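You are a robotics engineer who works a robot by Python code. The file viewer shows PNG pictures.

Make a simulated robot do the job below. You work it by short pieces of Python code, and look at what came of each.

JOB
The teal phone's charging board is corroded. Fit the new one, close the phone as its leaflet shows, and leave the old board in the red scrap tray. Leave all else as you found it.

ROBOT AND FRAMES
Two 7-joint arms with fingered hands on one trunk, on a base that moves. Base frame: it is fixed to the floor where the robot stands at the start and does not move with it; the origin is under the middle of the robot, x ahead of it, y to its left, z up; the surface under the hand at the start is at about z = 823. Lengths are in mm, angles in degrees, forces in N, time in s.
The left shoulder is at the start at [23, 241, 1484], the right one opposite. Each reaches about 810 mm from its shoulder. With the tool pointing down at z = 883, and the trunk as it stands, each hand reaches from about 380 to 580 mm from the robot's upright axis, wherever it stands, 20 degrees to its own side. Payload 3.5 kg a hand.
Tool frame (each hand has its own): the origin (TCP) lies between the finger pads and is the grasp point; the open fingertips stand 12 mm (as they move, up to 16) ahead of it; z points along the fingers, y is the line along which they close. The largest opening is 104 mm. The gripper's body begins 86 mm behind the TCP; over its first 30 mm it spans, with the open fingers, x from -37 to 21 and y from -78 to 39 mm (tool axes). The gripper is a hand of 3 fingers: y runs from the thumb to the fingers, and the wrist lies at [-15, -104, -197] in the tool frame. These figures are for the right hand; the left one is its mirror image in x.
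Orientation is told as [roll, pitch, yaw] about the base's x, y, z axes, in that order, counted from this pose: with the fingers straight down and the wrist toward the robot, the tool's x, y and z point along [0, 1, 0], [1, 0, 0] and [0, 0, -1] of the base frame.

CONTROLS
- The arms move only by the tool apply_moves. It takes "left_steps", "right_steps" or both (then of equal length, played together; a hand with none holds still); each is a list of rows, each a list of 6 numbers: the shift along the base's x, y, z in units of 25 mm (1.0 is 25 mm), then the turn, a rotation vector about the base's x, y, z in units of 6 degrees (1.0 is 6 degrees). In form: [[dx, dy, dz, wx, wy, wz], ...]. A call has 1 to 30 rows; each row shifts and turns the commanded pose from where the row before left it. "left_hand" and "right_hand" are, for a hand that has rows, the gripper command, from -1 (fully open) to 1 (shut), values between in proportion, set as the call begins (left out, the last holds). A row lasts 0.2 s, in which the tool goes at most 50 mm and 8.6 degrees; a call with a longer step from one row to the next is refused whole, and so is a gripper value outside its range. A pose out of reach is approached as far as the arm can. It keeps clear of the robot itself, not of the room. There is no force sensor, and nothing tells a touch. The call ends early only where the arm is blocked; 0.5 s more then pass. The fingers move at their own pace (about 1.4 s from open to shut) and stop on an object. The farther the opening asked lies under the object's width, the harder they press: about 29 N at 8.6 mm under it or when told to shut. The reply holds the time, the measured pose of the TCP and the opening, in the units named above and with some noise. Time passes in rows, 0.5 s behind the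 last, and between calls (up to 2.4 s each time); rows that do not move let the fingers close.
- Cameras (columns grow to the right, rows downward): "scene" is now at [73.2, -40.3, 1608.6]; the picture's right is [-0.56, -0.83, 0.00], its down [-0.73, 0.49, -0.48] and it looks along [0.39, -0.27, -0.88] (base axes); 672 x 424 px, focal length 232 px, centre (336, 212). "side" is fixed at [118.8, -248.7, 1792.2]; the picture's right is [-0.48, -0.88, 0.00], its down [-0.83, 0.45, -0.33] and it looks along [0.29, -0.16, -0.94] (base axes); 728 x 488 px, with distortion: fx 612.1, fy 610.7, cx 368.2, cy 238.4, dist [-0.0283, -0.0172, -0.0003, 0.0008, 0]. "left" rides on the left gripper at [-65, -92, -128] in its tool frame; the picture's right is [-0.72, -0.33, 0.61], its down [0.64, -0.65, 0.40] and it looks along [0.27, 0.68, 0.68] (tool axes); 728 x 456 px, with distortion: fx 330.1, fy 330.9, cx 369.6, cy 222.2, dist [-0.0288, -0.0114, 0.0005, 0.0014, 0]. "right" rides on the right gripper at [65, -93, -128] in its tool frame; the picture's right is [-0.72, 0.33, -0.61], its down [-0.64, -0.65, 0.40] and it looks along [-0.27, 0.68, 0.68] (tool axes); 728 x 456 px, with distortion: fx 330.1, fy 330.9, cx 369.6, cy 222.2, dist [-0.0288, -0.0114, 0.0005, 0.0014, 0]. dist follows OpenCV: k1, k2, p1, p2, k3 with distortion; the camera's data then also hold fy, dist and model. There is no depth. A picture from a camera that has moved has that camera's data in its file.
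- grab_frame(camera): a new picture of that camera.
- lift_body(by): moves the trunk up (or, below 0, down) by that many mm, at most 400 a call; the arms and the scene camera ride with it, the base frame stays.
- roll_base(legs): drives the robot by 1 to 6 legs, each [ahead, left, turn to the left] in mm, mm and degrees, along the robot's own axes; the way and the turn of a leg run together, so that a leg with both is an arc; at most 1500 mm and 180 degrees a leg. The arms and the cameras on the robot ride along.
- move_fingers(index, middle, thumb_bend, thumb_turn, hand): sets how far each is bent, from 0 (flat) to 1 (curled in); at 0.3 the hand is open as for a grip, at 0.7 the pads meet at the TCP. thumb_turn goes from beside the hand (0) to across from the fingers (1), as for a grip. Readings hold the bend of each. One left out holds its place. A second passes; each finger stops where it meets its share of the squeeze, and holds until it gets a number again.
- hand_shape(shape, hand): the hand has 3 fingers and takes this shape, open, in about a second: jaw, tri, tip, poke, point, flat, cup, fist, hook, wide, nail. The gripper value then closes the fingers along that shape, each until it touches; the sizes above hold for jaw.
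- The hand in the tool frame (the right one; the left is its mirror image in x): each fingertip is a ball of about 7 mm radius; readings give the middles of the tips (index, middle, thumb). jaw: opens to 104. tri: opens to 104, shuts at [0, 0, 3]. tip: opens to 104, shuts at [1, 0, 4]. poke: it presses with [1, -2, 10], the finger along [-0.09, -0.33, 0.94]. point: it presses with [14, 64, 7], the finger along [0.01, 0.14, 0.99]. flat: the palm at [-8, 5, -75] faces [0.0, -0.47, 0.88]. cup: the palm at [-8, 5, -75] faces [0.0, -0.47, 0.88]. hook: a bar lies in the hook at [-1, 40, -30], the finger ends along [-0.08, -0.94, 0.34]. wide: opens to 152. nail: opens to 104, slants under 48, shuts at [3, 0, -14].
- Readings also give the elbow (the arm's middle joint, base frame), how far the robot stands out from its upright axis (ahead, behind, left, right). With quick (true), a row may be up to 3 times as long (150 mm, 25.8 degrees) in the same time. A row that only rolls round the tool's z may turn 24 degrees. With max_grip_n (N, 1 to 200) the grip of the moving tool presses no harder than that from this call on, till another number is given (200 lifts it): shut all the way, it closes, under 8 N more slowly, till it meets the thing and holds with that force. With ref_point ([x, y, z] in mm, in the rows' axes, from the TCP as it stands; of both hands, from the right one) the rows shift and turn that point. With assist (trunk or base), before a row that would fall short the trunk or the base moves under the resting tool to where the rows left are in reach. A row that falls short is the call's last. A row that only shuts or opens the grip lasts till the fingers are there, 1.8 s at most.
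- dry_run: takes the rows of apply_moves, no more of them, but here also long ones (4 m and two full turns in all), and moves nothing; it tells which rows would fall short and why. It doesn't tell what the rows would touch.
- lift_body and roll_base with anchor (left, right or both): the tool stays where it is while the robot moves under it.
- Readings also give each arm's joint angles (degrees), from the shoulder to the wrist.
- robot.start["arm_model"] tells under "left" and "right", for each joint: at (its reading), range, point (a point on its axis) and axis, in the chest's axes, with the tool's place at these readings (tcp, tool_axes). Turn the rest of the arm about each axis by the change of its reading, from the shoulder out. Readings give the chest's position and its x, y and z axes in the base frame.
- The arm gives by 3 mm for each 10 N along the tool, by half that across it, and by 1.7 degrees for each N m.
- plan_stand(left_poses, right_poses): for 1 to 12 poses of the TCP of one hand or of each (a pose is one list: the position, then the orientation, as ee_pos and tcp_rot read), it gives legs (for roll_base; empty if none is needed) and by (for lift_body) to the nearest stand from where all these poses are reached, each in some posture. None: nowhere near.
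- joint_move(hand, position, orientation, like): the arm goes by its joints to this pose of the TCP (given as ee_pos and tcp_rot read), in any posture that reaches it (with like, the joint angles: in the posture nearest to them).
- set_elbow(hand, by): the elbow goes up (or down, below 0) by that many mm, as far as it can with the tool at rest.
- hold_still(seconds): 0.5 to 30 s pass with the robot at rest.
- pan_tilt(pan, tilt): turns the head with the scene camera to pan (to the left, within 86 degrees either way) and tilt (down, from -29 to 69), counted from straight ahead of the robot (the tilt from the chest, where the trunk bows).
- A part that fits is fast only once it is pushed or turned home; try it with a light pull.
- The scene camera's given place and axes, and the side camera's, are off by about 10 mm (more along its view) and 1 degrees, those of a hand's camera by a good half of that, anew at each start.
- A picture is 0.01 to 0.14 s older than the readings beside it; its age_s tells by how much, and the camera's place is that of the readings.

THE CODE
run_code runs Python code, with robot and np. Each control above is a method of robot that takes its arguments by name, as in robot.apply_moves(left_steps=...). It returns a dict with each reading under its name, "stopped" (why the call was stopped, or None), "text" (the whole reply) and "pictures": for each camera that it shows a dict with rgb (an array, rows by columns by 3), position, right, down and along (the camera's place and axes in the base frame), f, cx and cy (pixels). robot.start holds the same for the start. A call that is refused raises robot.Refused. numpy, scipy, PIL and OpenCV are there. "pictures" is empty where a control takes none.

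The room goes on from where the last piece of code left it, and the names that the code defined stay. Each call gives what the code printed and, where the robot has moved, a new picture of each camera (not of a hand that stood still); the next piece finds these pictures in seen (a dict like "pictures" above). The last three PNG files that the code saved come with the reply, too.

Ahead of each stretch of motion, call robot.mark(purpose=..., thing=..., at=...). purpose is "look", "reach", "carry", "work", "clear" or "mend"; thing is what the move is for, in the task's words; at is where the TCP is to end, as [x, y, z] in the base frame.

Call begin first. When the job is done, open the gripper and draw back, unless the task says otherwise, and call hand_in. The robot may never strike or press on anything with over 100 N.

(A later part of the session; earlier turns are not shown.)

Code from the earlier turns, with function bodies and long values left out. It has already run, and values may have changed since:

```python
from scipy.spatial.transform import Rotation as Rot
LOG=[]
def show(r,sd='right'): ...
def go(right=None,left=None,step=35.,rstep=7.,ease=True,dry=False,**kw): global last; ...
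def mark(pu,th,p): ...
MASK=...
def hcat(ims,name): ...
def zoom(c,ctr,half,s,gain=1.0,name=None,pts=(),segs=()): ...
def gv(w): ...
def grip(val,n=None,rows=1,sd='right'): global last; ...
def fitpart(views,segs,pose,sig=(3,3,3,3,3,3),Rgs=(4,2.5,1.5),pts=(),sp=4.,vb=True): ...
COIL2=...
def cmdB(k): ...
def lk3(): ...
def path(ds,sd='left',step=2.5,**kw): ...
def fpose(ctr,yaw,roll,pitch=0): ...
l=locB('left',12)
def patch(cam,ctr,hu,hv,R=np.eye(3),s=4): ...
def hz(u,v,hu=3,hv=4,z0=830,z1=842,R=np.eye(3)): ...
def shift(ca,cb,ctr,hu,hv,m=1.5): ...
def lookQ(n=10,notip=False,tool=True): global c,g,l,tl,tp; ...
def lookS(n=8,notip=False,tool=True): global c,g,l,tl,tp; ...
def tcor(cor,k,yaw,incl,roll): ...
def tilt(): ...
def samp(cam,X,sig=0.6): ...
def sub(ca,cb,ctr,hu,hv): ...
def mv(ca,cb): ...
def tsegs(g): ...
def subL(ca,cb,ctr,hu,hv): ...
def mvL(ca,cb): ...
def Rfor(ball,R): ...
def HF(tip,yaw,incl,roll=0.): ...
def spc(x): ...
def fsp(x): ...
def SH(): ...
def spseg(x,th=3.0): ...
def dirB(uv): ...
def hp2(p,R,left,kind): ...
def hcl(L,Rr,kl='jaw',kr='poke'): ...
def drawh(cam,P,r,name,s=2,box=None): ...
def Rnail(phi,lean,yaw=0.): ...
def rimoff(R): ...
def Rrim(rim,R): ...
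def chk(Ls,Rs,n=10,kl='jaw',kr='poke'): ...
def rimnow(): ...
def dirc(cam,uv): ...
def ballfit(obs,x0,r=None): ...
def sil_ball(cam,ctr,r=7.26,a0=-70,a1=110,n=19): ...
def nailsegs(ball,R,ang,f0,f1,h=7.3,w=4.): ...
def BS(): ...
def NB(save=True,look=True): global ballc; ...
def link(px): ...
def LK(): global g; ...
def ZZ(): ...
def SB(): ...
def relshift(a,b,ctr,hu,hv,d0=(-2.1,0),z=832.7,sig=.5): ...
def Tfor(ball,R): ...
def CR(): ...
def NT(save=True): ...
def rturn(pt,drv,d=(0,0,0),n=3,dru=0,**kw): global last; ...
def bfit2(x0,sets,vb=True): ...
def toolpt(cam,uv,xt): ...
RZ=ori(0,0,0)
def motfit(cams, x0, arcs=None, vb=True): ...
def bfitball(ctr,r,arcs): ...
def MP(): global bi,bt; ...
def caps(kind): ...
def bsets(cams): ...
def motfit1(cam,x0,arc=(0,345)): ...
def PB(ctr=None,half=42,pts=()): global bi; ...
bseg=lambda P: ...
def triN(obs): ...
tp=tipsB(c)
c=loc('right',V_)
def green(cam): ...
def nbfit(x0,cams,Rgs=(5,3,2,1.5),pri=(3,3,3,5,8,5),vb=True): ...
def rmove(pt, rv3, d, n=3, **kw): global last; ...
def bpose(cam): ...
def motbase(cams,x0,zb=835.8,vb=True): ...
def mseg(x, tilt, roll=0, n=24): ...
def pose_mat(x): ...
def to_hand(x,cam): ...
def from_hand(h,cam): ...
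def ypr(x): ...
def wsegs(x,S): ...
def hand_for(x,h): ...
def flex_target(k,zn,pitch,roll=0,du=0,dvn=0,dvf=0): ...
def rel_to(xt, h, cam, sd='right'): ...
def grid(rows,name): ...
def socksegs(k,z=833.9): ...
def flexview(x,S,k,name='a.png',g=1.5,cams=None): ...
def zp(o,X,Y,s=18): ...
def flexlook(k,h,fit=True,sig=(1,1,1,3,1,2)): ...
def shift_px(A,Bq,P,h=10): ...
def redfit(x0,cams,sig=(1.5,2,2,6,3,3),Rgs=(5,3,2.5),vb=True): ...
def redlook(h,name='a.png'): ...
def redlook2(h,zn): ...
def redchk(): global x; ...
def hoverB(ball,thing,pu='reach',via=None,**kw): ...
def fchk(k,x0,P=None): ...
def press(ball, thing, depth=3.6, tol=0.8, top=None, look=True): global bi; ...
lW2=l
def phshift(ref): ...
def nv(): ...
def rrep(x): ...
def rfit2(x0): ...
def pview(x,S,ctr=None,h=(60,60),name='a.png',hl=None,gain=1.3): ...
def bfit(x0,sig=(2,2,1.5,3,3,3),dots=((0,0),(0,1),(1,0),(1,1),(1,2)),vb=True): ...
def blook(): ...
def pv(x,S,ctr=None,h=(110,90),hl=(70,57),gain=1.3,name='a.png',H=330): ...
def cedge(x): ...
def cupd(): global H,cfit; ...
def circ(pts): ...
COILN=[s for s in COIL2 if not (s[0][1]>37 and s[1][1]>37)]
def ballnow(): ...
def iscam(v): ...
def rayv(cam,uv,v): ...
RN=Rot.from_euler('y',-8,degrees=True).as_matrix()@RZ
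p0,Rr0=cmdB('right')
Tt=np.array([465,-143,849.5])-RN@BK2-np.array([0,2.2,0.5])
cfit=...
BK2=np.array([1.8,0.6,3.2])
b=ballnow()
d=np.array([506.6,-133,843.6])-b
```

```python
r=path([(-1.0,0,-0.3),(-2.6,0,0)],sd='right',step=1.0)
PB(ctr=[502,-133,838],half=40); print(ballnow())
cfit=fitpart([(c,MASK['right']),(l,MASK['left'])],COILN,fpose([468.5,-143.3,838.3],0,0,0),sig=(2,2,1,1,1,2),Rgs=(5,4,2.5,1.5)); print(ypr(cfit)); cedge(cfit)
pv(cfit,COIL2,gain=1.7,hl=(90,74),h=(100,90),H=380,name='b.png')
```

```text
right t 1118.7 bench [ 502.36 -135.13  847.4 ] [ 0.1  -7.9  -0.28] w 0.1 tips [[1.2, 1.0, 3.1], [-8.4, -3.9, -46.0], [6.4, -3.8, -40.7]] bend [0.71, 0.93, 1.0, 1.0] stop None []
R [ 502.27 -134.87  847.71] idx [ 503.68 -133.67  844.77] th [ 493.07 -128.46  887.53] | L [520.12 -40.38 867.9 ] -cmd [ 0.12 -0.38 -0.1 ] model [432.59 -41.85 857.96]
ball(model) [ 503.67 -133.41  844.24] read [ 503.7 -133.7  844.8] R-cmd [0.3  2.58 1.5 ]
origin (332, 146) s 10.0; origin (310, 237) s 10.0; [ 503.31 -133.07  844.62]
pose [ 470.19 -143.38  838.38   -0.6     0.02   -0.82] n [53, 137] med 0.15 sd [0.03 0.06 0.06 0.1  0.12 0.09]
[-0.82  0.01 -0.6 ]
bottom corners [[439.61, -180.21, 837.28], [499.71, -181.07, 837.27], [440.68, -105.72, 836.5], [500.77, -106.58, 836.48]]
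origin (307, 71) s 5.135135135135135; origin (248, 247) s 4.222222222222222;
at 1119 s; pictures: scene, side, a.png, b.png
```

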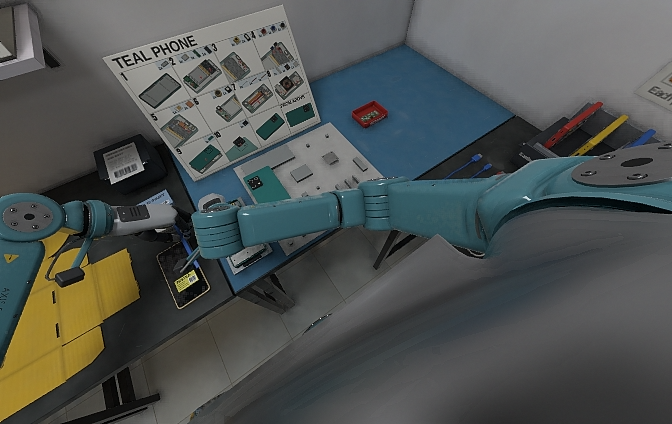

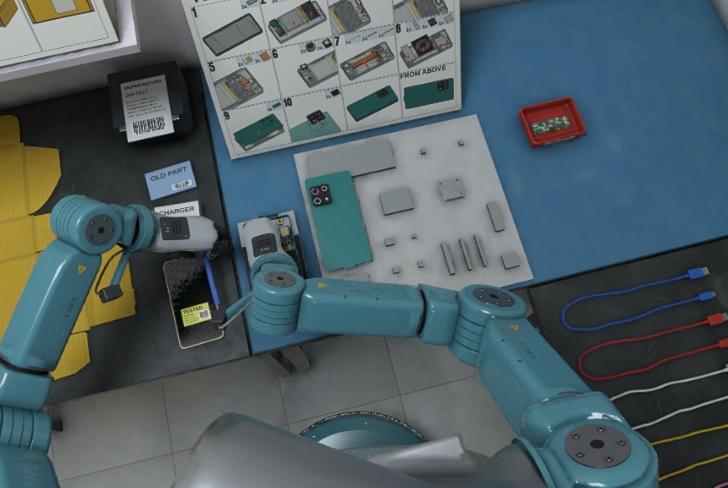

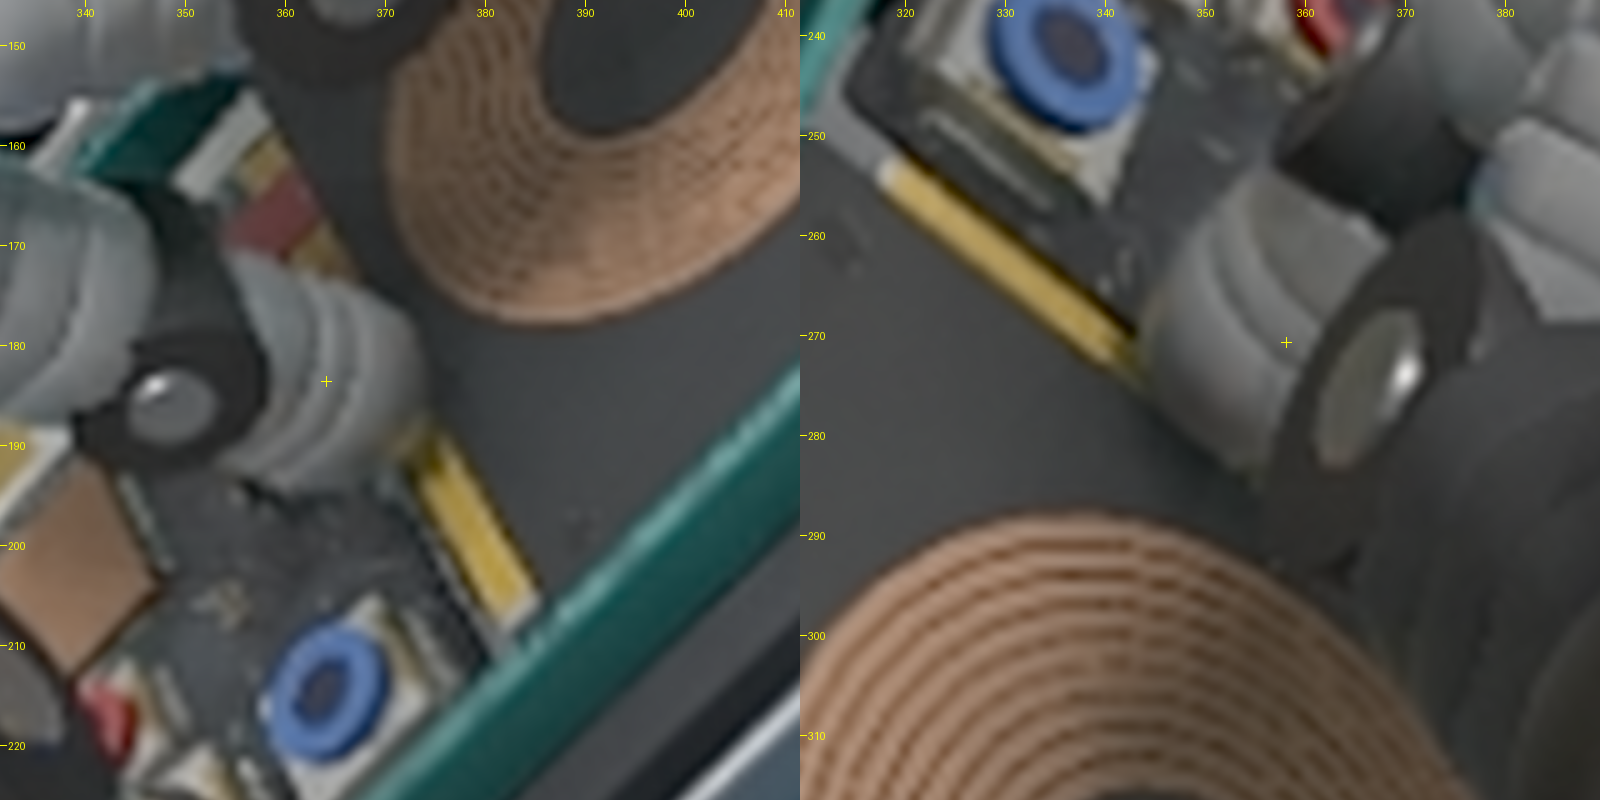

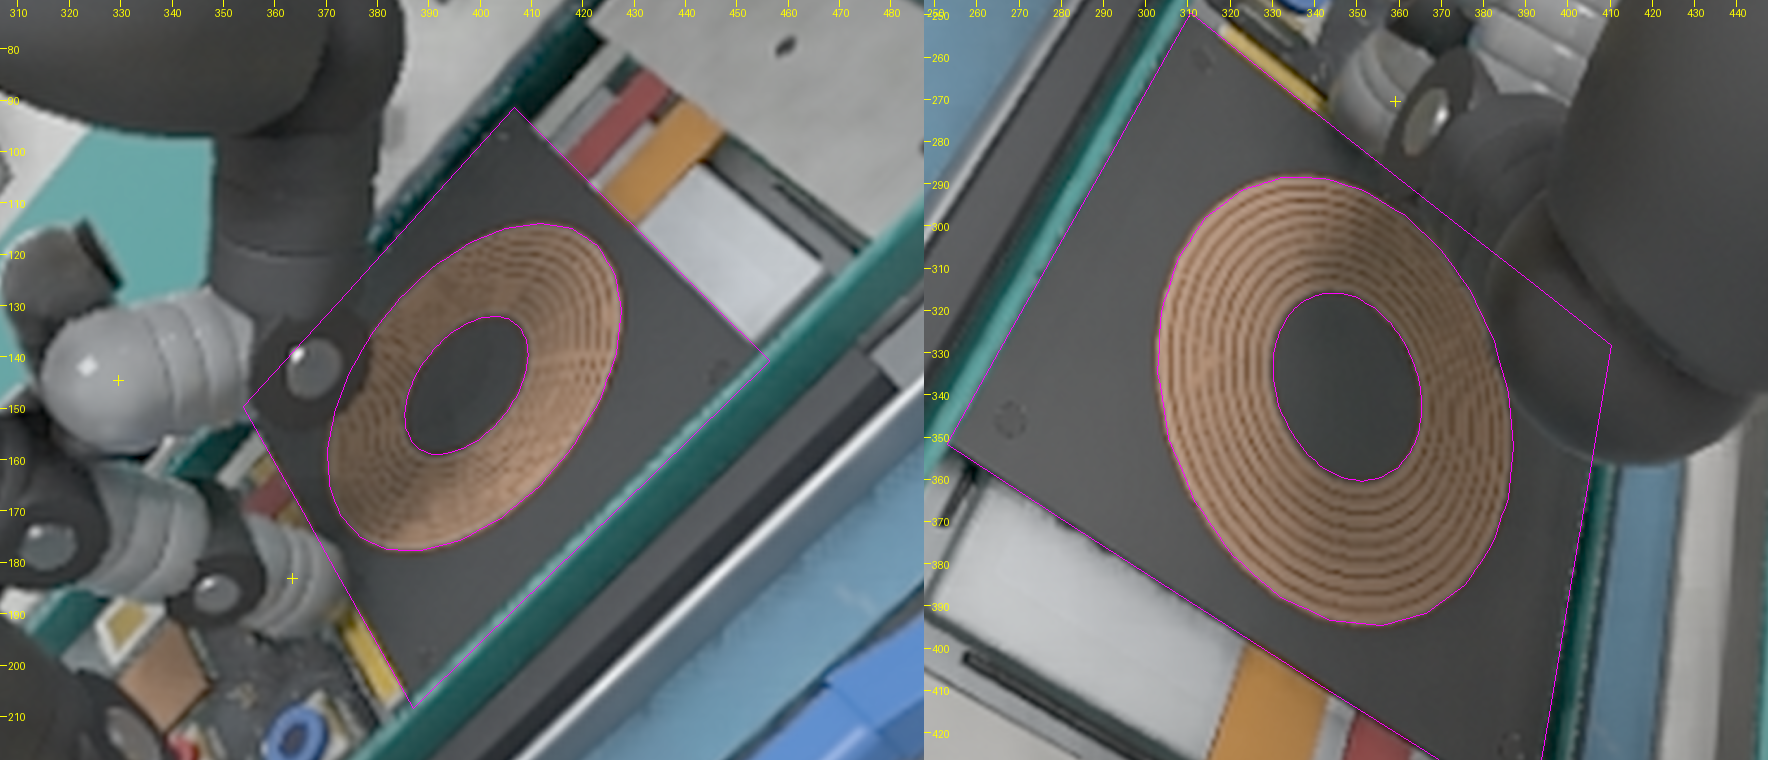

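```python
r=path([(0.4,0,-1.0),(-2.6,0,-0.1)],sd='right',step=1.0)
PB(ctr=[502,-133,838],half=40); print(ballnow())
cfit=fitpart([(c,MASK['right']),(l,MASK['left'])],COILN,fpose([468.8,-143.3,838.3],0,0,0),sig=(2,2,1,1,1,2),Rgs=(5,4,2.5,1.5)); print(ypr(cfit)); cedge(cfit)
pv(cfit,COIL2,gain=1.7,hl=(90,74),h=(100,90),H=380,name='b.png')
```

```text
right t 1119.7 bench [ 499.51 -134.54  843.8 ] [ 0.1  -7.9  -0.28] w 0.1 tips [[1.2, 1.0, 3.1], [-8.4, -3.9, -46.0], [6.4, -3.8, -40.7]] bend [0.71, 0.93, 1.0, 1.0] stop None []
R [ 500.29 -135.31  846.1 ] idx [ 501.71 -134.11  843.16] th [ 491.07 -128.91  885.92] | L [520.13 -40.34 867.91] -cmd [ 0.13 -0.34 -0.09] model [432.6  -41.8  857.98]
ball(model) [ 501.7  -133.85  842.64] read [ 501.7 -134.1  843.2] R-cmd [0.53 2.14 0.99]
origin (332, 146) s 10.0; origin (312, 233) s 10.0; [ 501.33 -133.51  843.01]
pose [ 468.44 -144.13  839.78   -1.21    3.33   -0.02] n [46, 132] med 0.12 sd [0.03 0.06 0.06 0.11 0.11 0.09]
[-0.05  3.33 -1.22]
bottom corners [[438.37, -181.37, 840.82], [498.36, -181.43, 837.33], [438.34, -106.89, 839.24], [498.34, -106.94, 835.76]]
origin (307, 68) s 5.135135135135135; origin (253, 245) s 4.222222222222222;
at 1120 s; pictures: scene, side, a.png, b.png
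```

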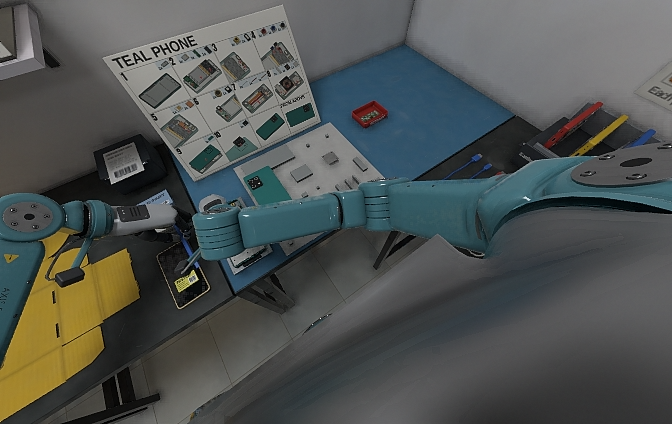

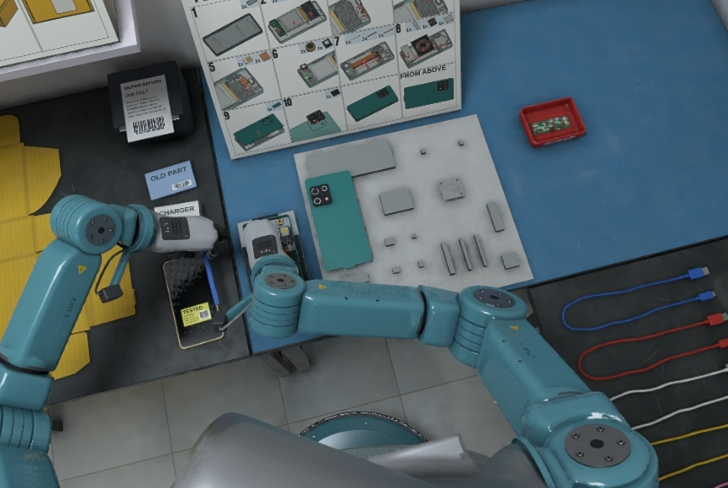

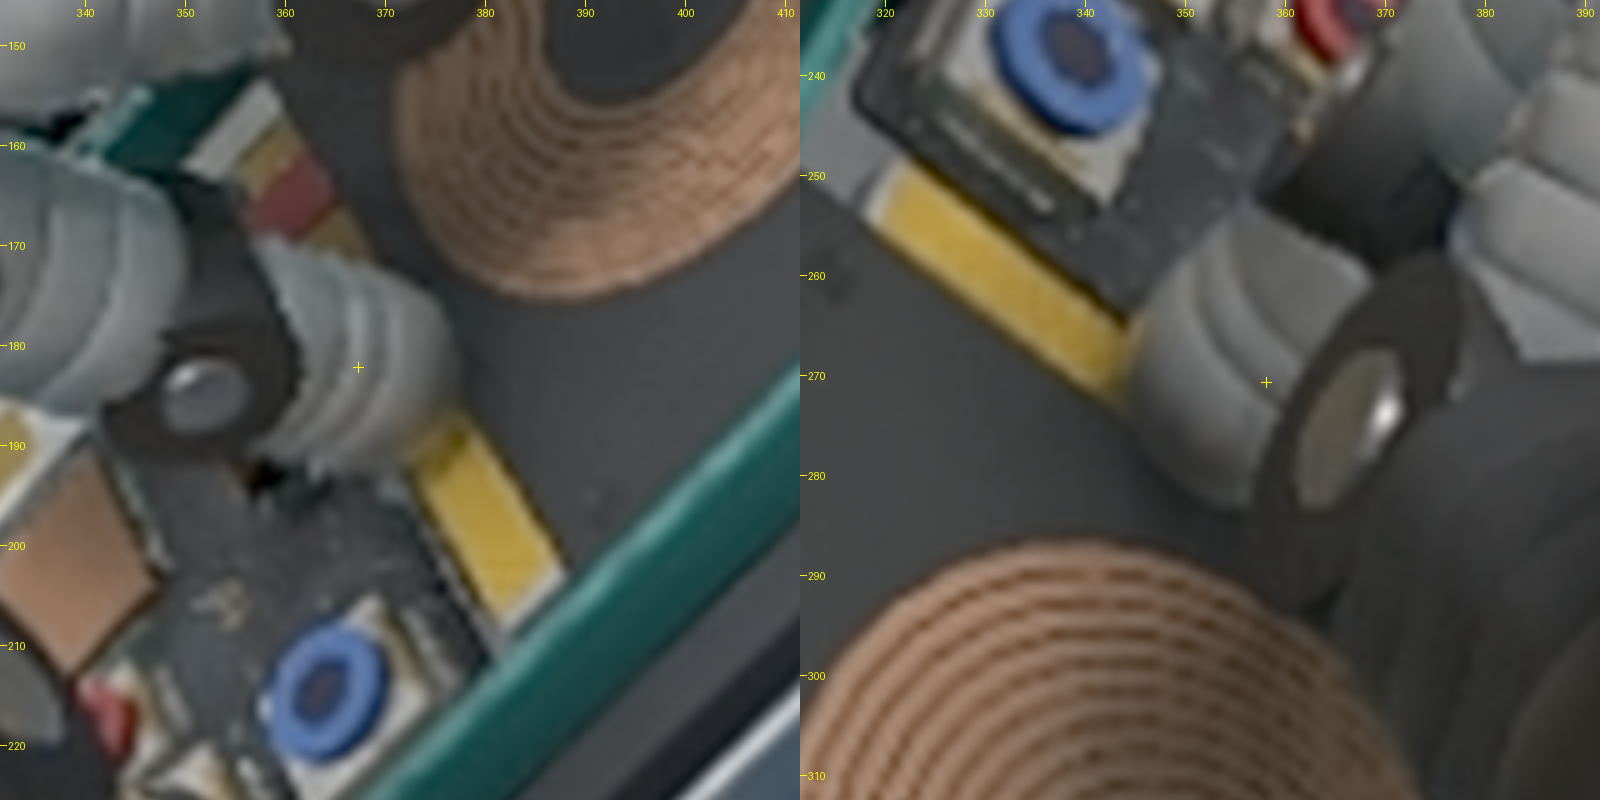

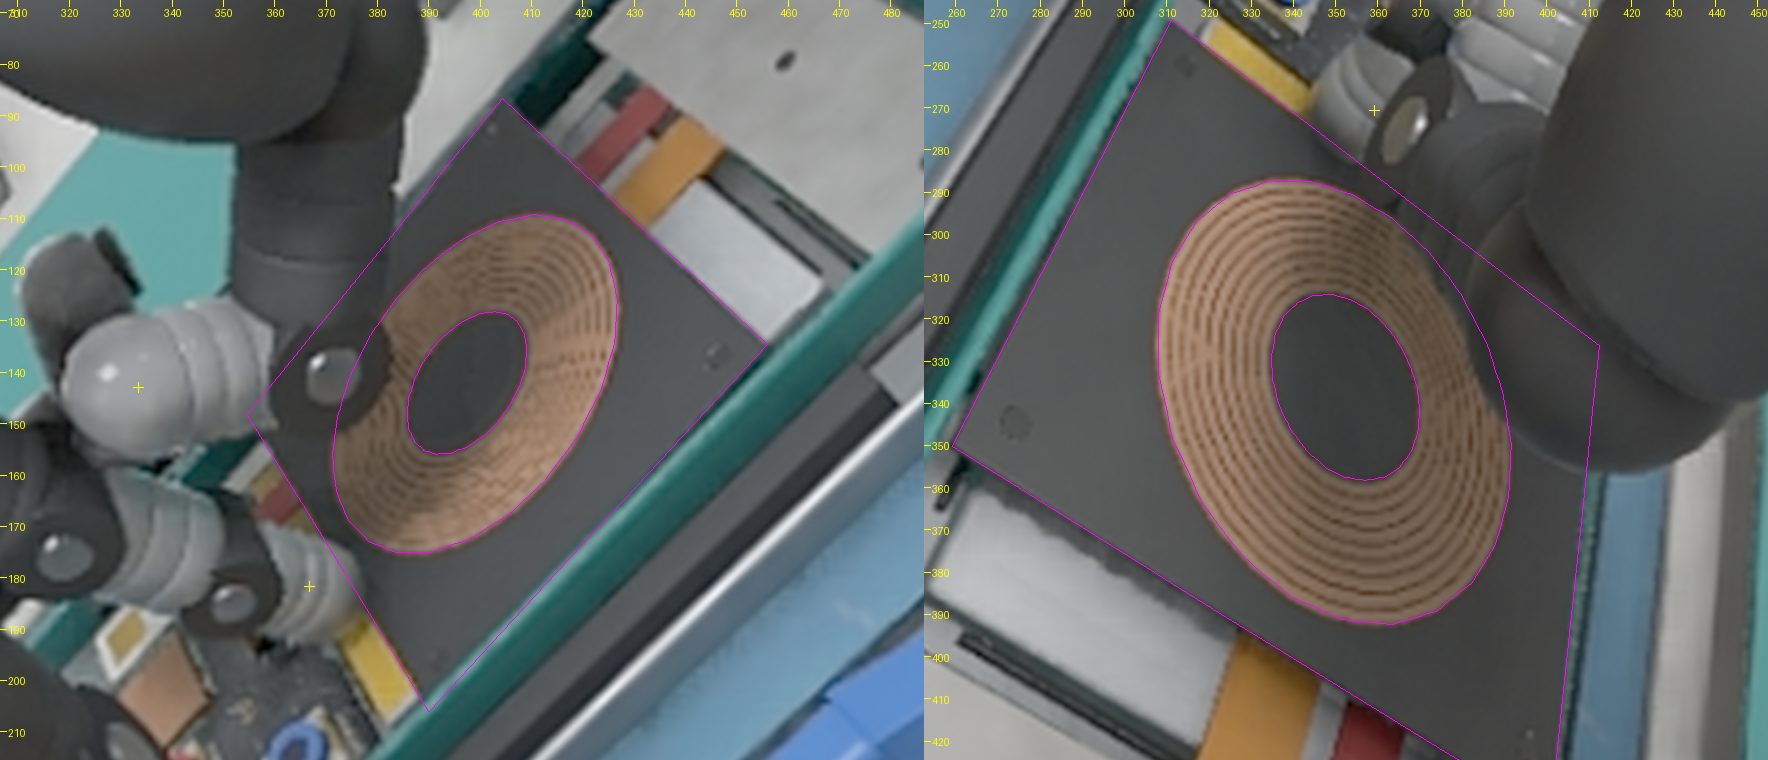

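```python
r=path([(-0.7,0,0.3),(-0.2,0,0.7),(0,0,0.8),(0.3,0,1),(0,0,2.5)],sd='right',step=1.3)
lookS(tool=False); print(ballnow())
cfit=fitpart([(c,MASK['right']),(l,MASK['left'])],COILN,fpose([467.8,-143.4,838.5],0,0,0),sig=(2,2,2,2,2,2),Rgs=(5,4,2.5,1.5)); print(ypr(cfit)); cedge(cfit)
pv(cfit,COIL2,gain=1.7,hl=(90,74),h=(100,90),H=380,name='b.png')
```

```text
right t 1120.8 bench [ 498.08 -134.61  849.6 ] [ 0.1  -7.9  -0.28] w 0.1 tips [[3.3, -1.8, 2.5], [-8.4, -3.9, -46.0], [6.4, -3.8, -40.7]] bend [0.71, 0.93, 1.0, 1.0] stop None []
R [ 498.7  -135.46  850.11] idx [ 497.28 -132.15  847.39] th [ 489.48 -129.06  889.93] | L [520.1  -40.32 868.09] -cmd [ 0.1  -0.32  0.09] model [432.57 -41.79 858.13]
[ 499.74 -133.66  847.02]
pose [ 465.15 -144.2   838.11   -0.68   -0.4     0.14] n [54, 141] med 0.11 sd [0.03 0.06 0.06 0.09 0.11 0.08]
[ 0.14 -0.4  -0.68]
bottom corners [[435.2, -181.53, 836.84], [495.3, -181.39, 837.26], [435.02, -107.04, 835.96], [495.12, -106.89, 836.38]]
origin (312, 66) s 5.135135135135135; origin (245, 252) s 4.222222222222222;
at 1121 s; pictures: scene, right, side, b.png
```

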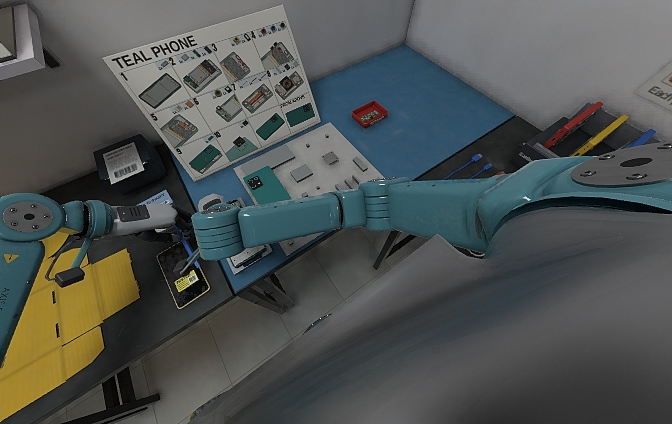

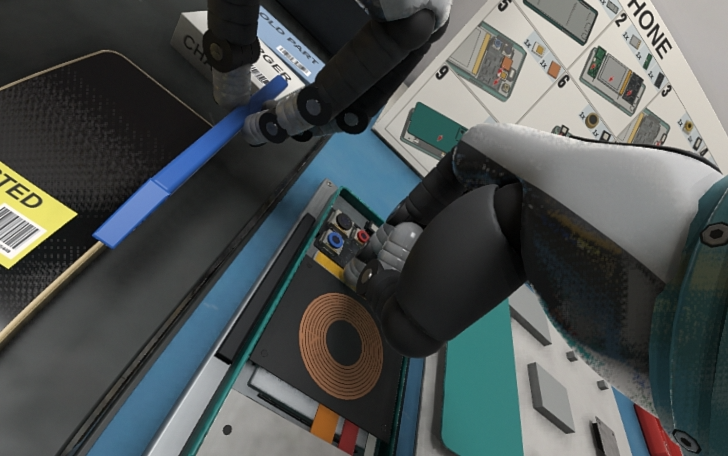

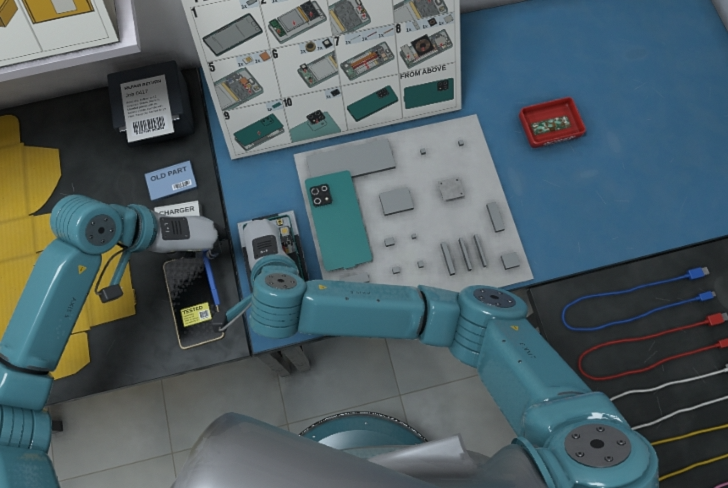

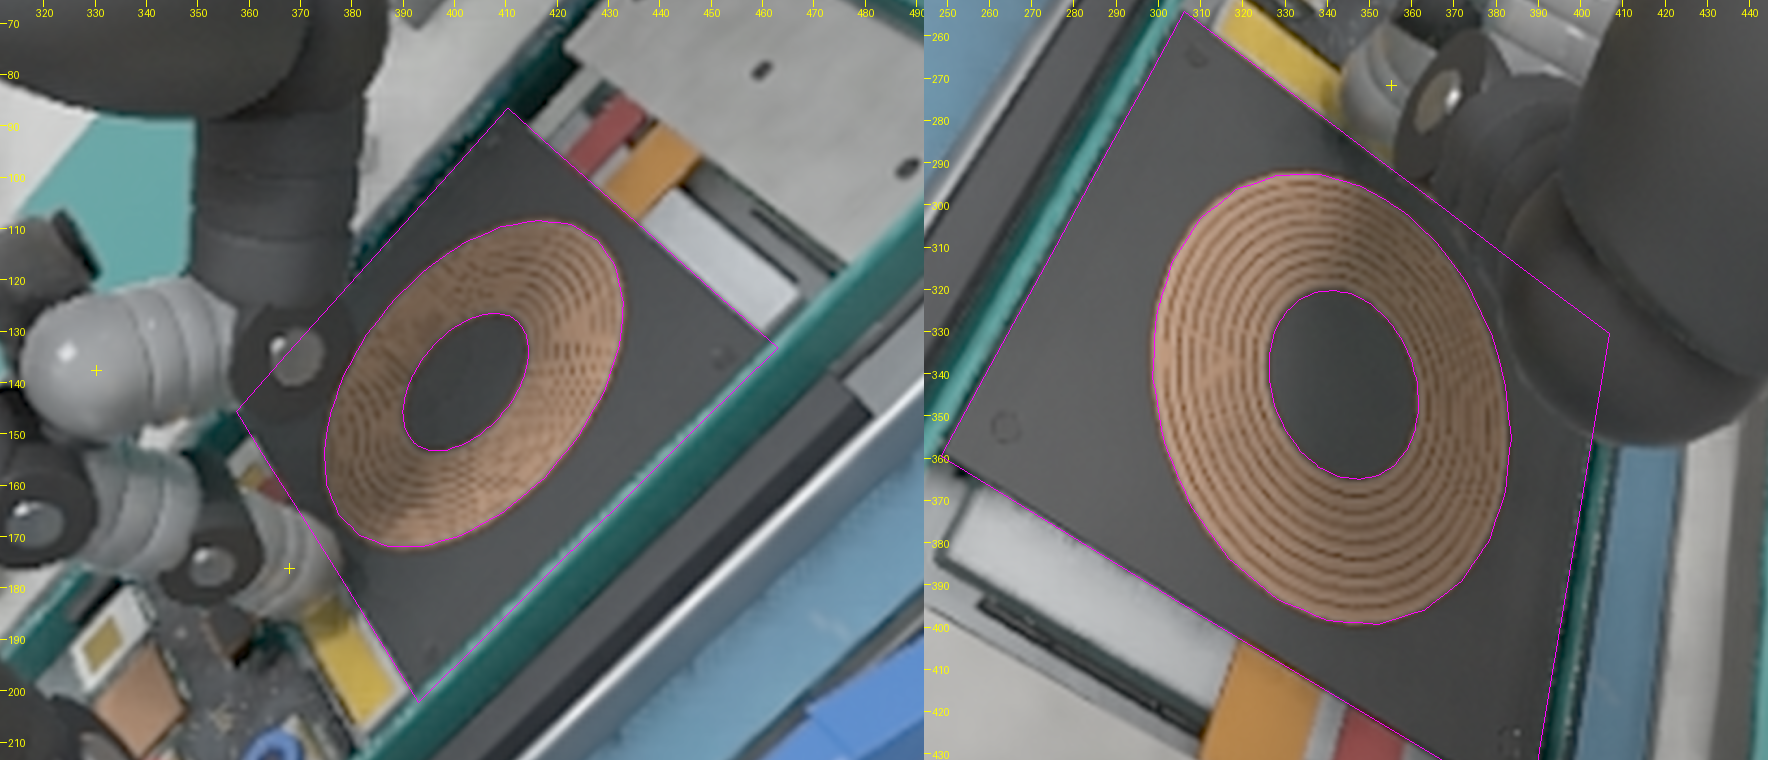

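```python
mark('mend','coil',[466,-135,842])
p0,Rr0=cmdB('right')
r=go(right=[(p0+[-4,-1,9],Rr0),(np.array([472,-137,863.]),RZ)],step=12)
r=robot.hand_shape(shape='nail',hand='right'); last=r; LOG.append(r); show(r,'right')
RT1=Rot.from_euler('y',-1.2,degrees=True).as_matrix()@RZ
r=go(right=[(np.array([469,-136.5,859.]),RT1),(np.array([466,-135.5,852.]),RT1),(np.array([465.5,-135.5,842.]),RT1)],step=5,ease=False,right_hand=gv(57),max_grip_n=200)
lookS(tool=False); print(tp)
cfit=fitpart([(c,MASK['right']),(l,MASK['left'])],COILN,cfit,sig=(2,2,2,2,2,2),Rgs=(4,2.5,1.5)); print(ypr(cfit)); cedge(cfit)
pv(cfit,COIL2,gain=1.7,hl=(90,74),h=(100,90),H=380,name='b.png')
```

```text
right t 1122.0 bench [ 472.84 -134.97  862.3 ] [ 0.    0.   -0.38] w 0.1 tips [[3.3, -1.8, 2.5], [-8.4, -3.9, -46.0], [6.4, -3.8, -40.7]] bend [0.71, 0.93, 1.0, 1.0] stop None []
right t 1122.9 bench [ 472.84 -134.97  862.3 ] [ 0.    0.   -0.38] w 93.2 tips [[0.0, 56.7, 3.1], [-8.4, -3.9, -46.0], [0.0, -56.5, 2.9]] bend [0.31, 0.93, 0.35, 0.98] stop None []
right t 1124.5 bench [ 465.3  -133.86  840.1 ] [-0.1  -1.1  -0.48] w 57.9 tips [[0.9, 24.5, -5.5], [-10.0, -2.9, -50.6], [-0.2, -26.2, -7.6]] bend [0.62, 0.96, 0.38, 1.0] stop None []
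R [ 465.11 -134.71  842.46] idx [ 489.5  -133.97  848.43] th [ 438.76 -134.67  849.55] | L [520.17 -40.28 868.1 ] -cmd [ 0.17 -0.28  0.1 ] model [432.64 -41.73 858.17]
[[ 489.5  -133.97  848.43]
 [ 461.14 -144.48  893.03]
 [ 438.76 -134.67  849.55]]
pose [ 465.13 -143.71  838.4    -0.39   -0.06    0.36] n [70, 125] med 0.15 sd [0.04 0.06 0.06 0.12 0.13 0.1 ]
[ 0.36 -0.06 -0.39]
bottom corners [[435.32, -181.16, 837.12], [495.42, -180.79, 837.19], [434.85, -106.66, 836.61], [494.95, -106.29, 836.67]]
origin (312, 66) s 5.135135135135135; origin (271, 194) s 4.222222222222222;
at 1124 s; pictures: scene, right, side, b.png
```

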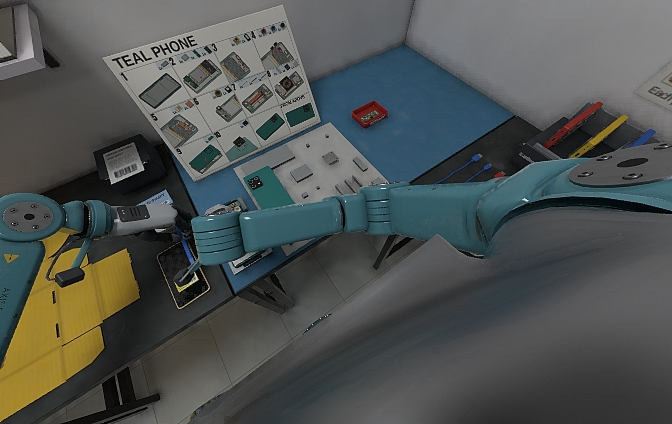

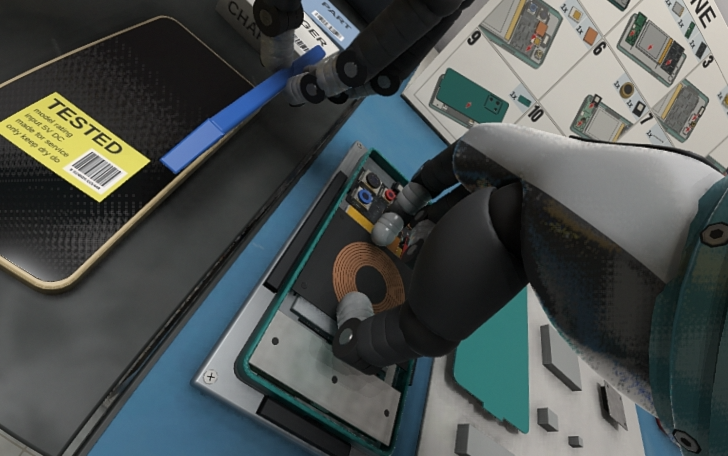

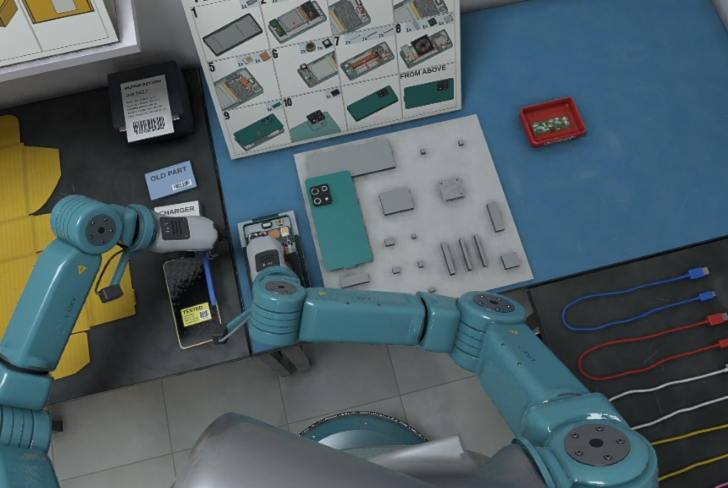

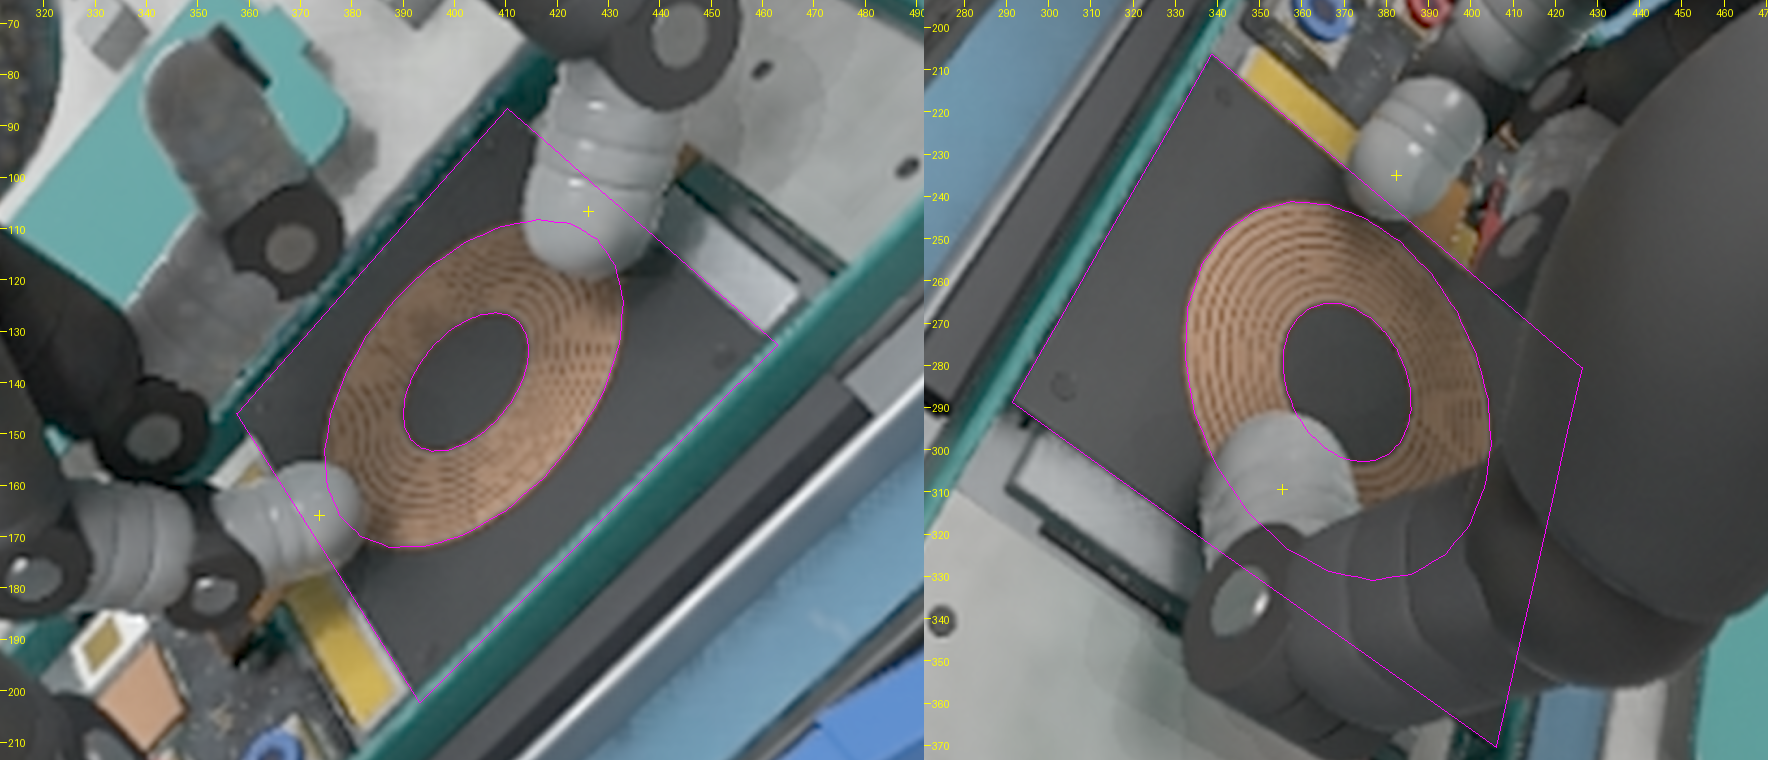

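```python
r=grip(gv(57),rows=2)
lookS(tool=False); print(tp)
pv(cfit,COIL2,gain=1.7,hl=(90,74),h=(100,90),H=380,name='b.png')
```

```text
right t 1125.0 bench [ 465.23 -133.99  840.1 ] [-0.1  -1.1  -0.48] w 57.0 tips [[-0.5, 35.0, -6.4], [-8.8, -2.8, -46.2], [0.6, -36.5, -8.0]] bend [0.53, 0.93, 0.38, 1.0] stop None []
R [ 465.05 -134.8   842.44] idx [ 499.92 -135.55  849.52] th [ 428.41 -133.89  849.74] | L [520.01 -40.58 867.76] -cmd [ 0.01 -0.58 -0.24] model [432.48 -42.04 857.85]
[[ 499.92 -135.55  849.52]
 [ 461.29 -143.4   888.61]
 [ 428.41 -133.89  849.74]]
origin (312, 66) s 5.135135135135135; origin (271, 193) s 4.222222222222222;
at 1125 s; pictures: scene, side, b.png
```

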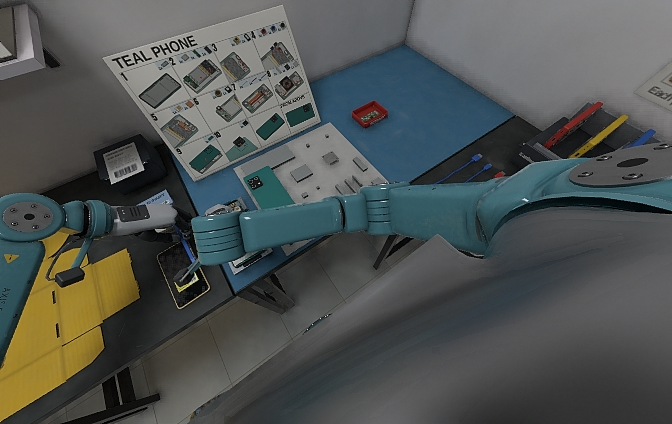

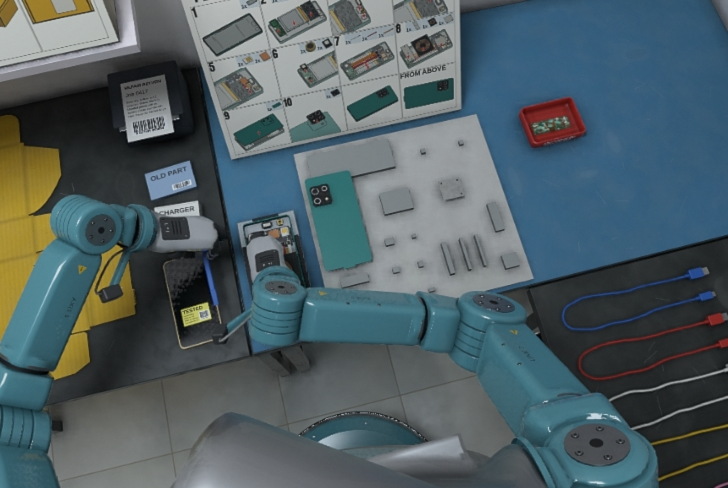

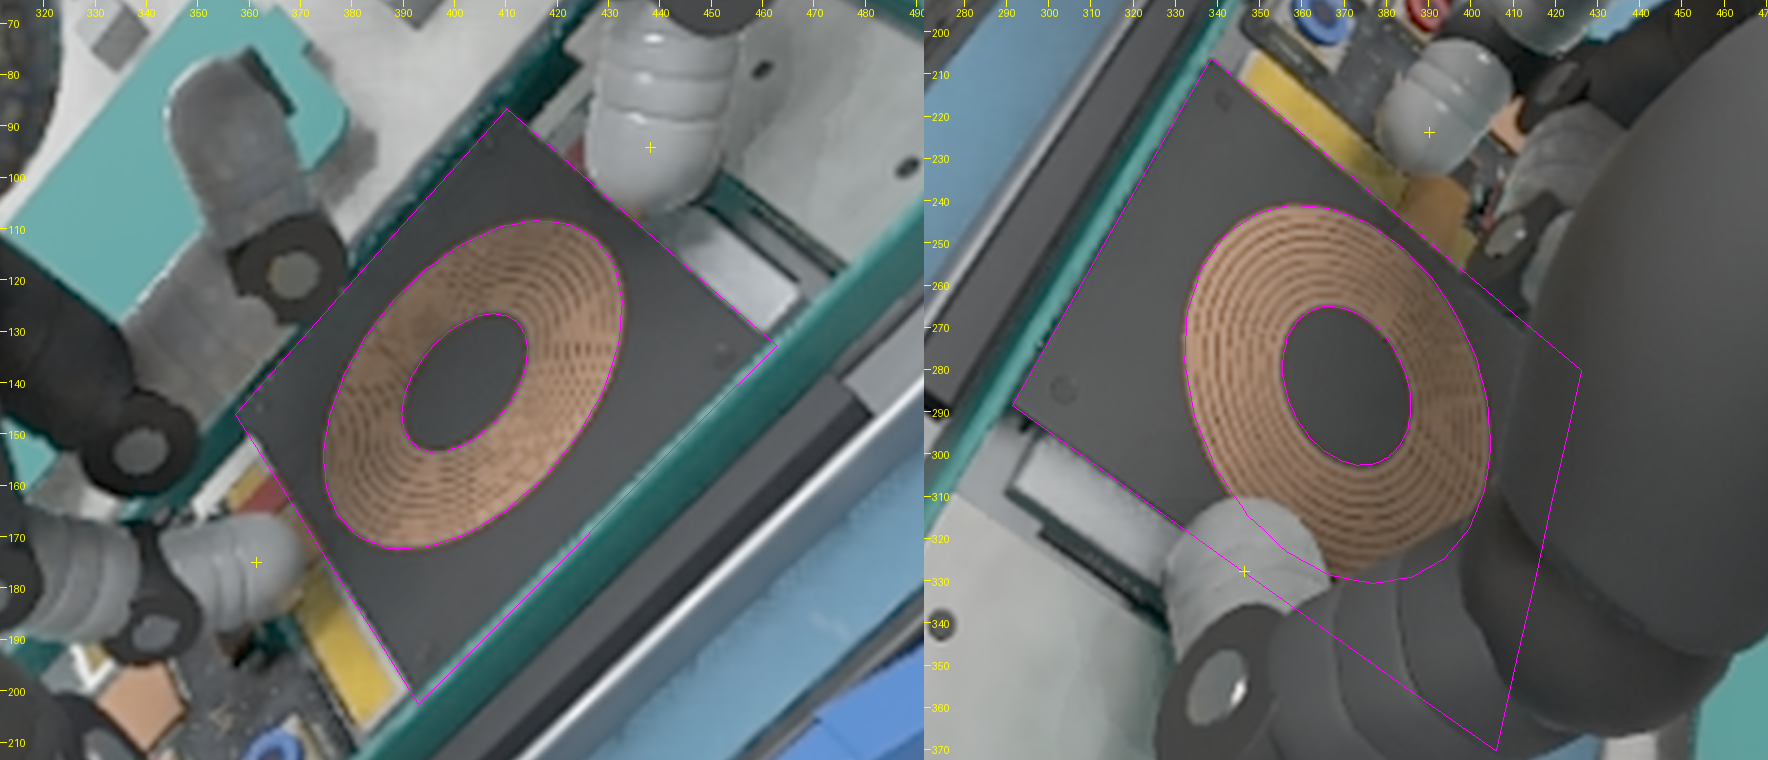

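```python
r=path([(1.3,0.3,-2.5),(0,0,-2.6)],sd='right',step=2.6)
lookS(tool=False); print(tp,(c['tcp']-cmdB('right')[0]).round(2))
cfit=fitpart([(c,MASK['right']),(l,MASK['left'])],COILN,cfit,sig=(2,2,2,2,2,2),Rgs=(4,2.5,1.5)); print(ypr(cfit)); cedge(cfit)
ue=cfit[0]-30.05
hcat([zoom(l,[432,-134,840],(26,22),16,gain=2.2,segs=[((ue,-120,837.8),(ue,-150,837.8))],pts=[tp[2]]),zoom(l,[499,-134,840],(26,22),16,gain=2.2,segs=[((ue+60.1,-120,837.8),(ue+60.1,-150,837.8))],pts=[tp[0]])],'a.png')
```

```text
right t 1125.8 bench [ 466.97 -131.97  836.8 ] [-0.2  -1.1  -0.48] w 56.9 tips [[-0.5, 35.0, -6.4], [-8.8, -2.8, -46.2], [0.1, -36.9, -8.0]] bend [0.53, 0.93, 0.38, 1.0] stop None []
R [ 466.73 -133.32  837.87] idx [ 501.59 -134.07  844.93] th [ 429.68 -132.89  845.17] | L [520.06 -40.47 867.87] -cmd [ 0.06 -0.47 -0.13] model [432.52 -41.92 857.96]
[[ 501.59 -134.07  844.93]
 [ 462.99 -141.87  884.05]
 [ 429.68 -132.89  845.17]] [-0.07  1.88  0.97]
pose [ 465.04 -143.73  838.39   -0.32    0.03    0.24] n [62, 141] med 0.13 sd [0.03 0.06 0.05 0.1  0.12 0.1 ]
[ 0.24  0.03 -0.32]
bottom corners [[435.15, -181.12, 837.12], [495.25, -180.86, 837.08], [434.84, -106.62, 836.7], [494.94, -106.37, 836.66]]
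origin (416, 86) s 16; origin (346, 159) s 16;
at 1126 s; pictures: scene, right, side, a.png
```

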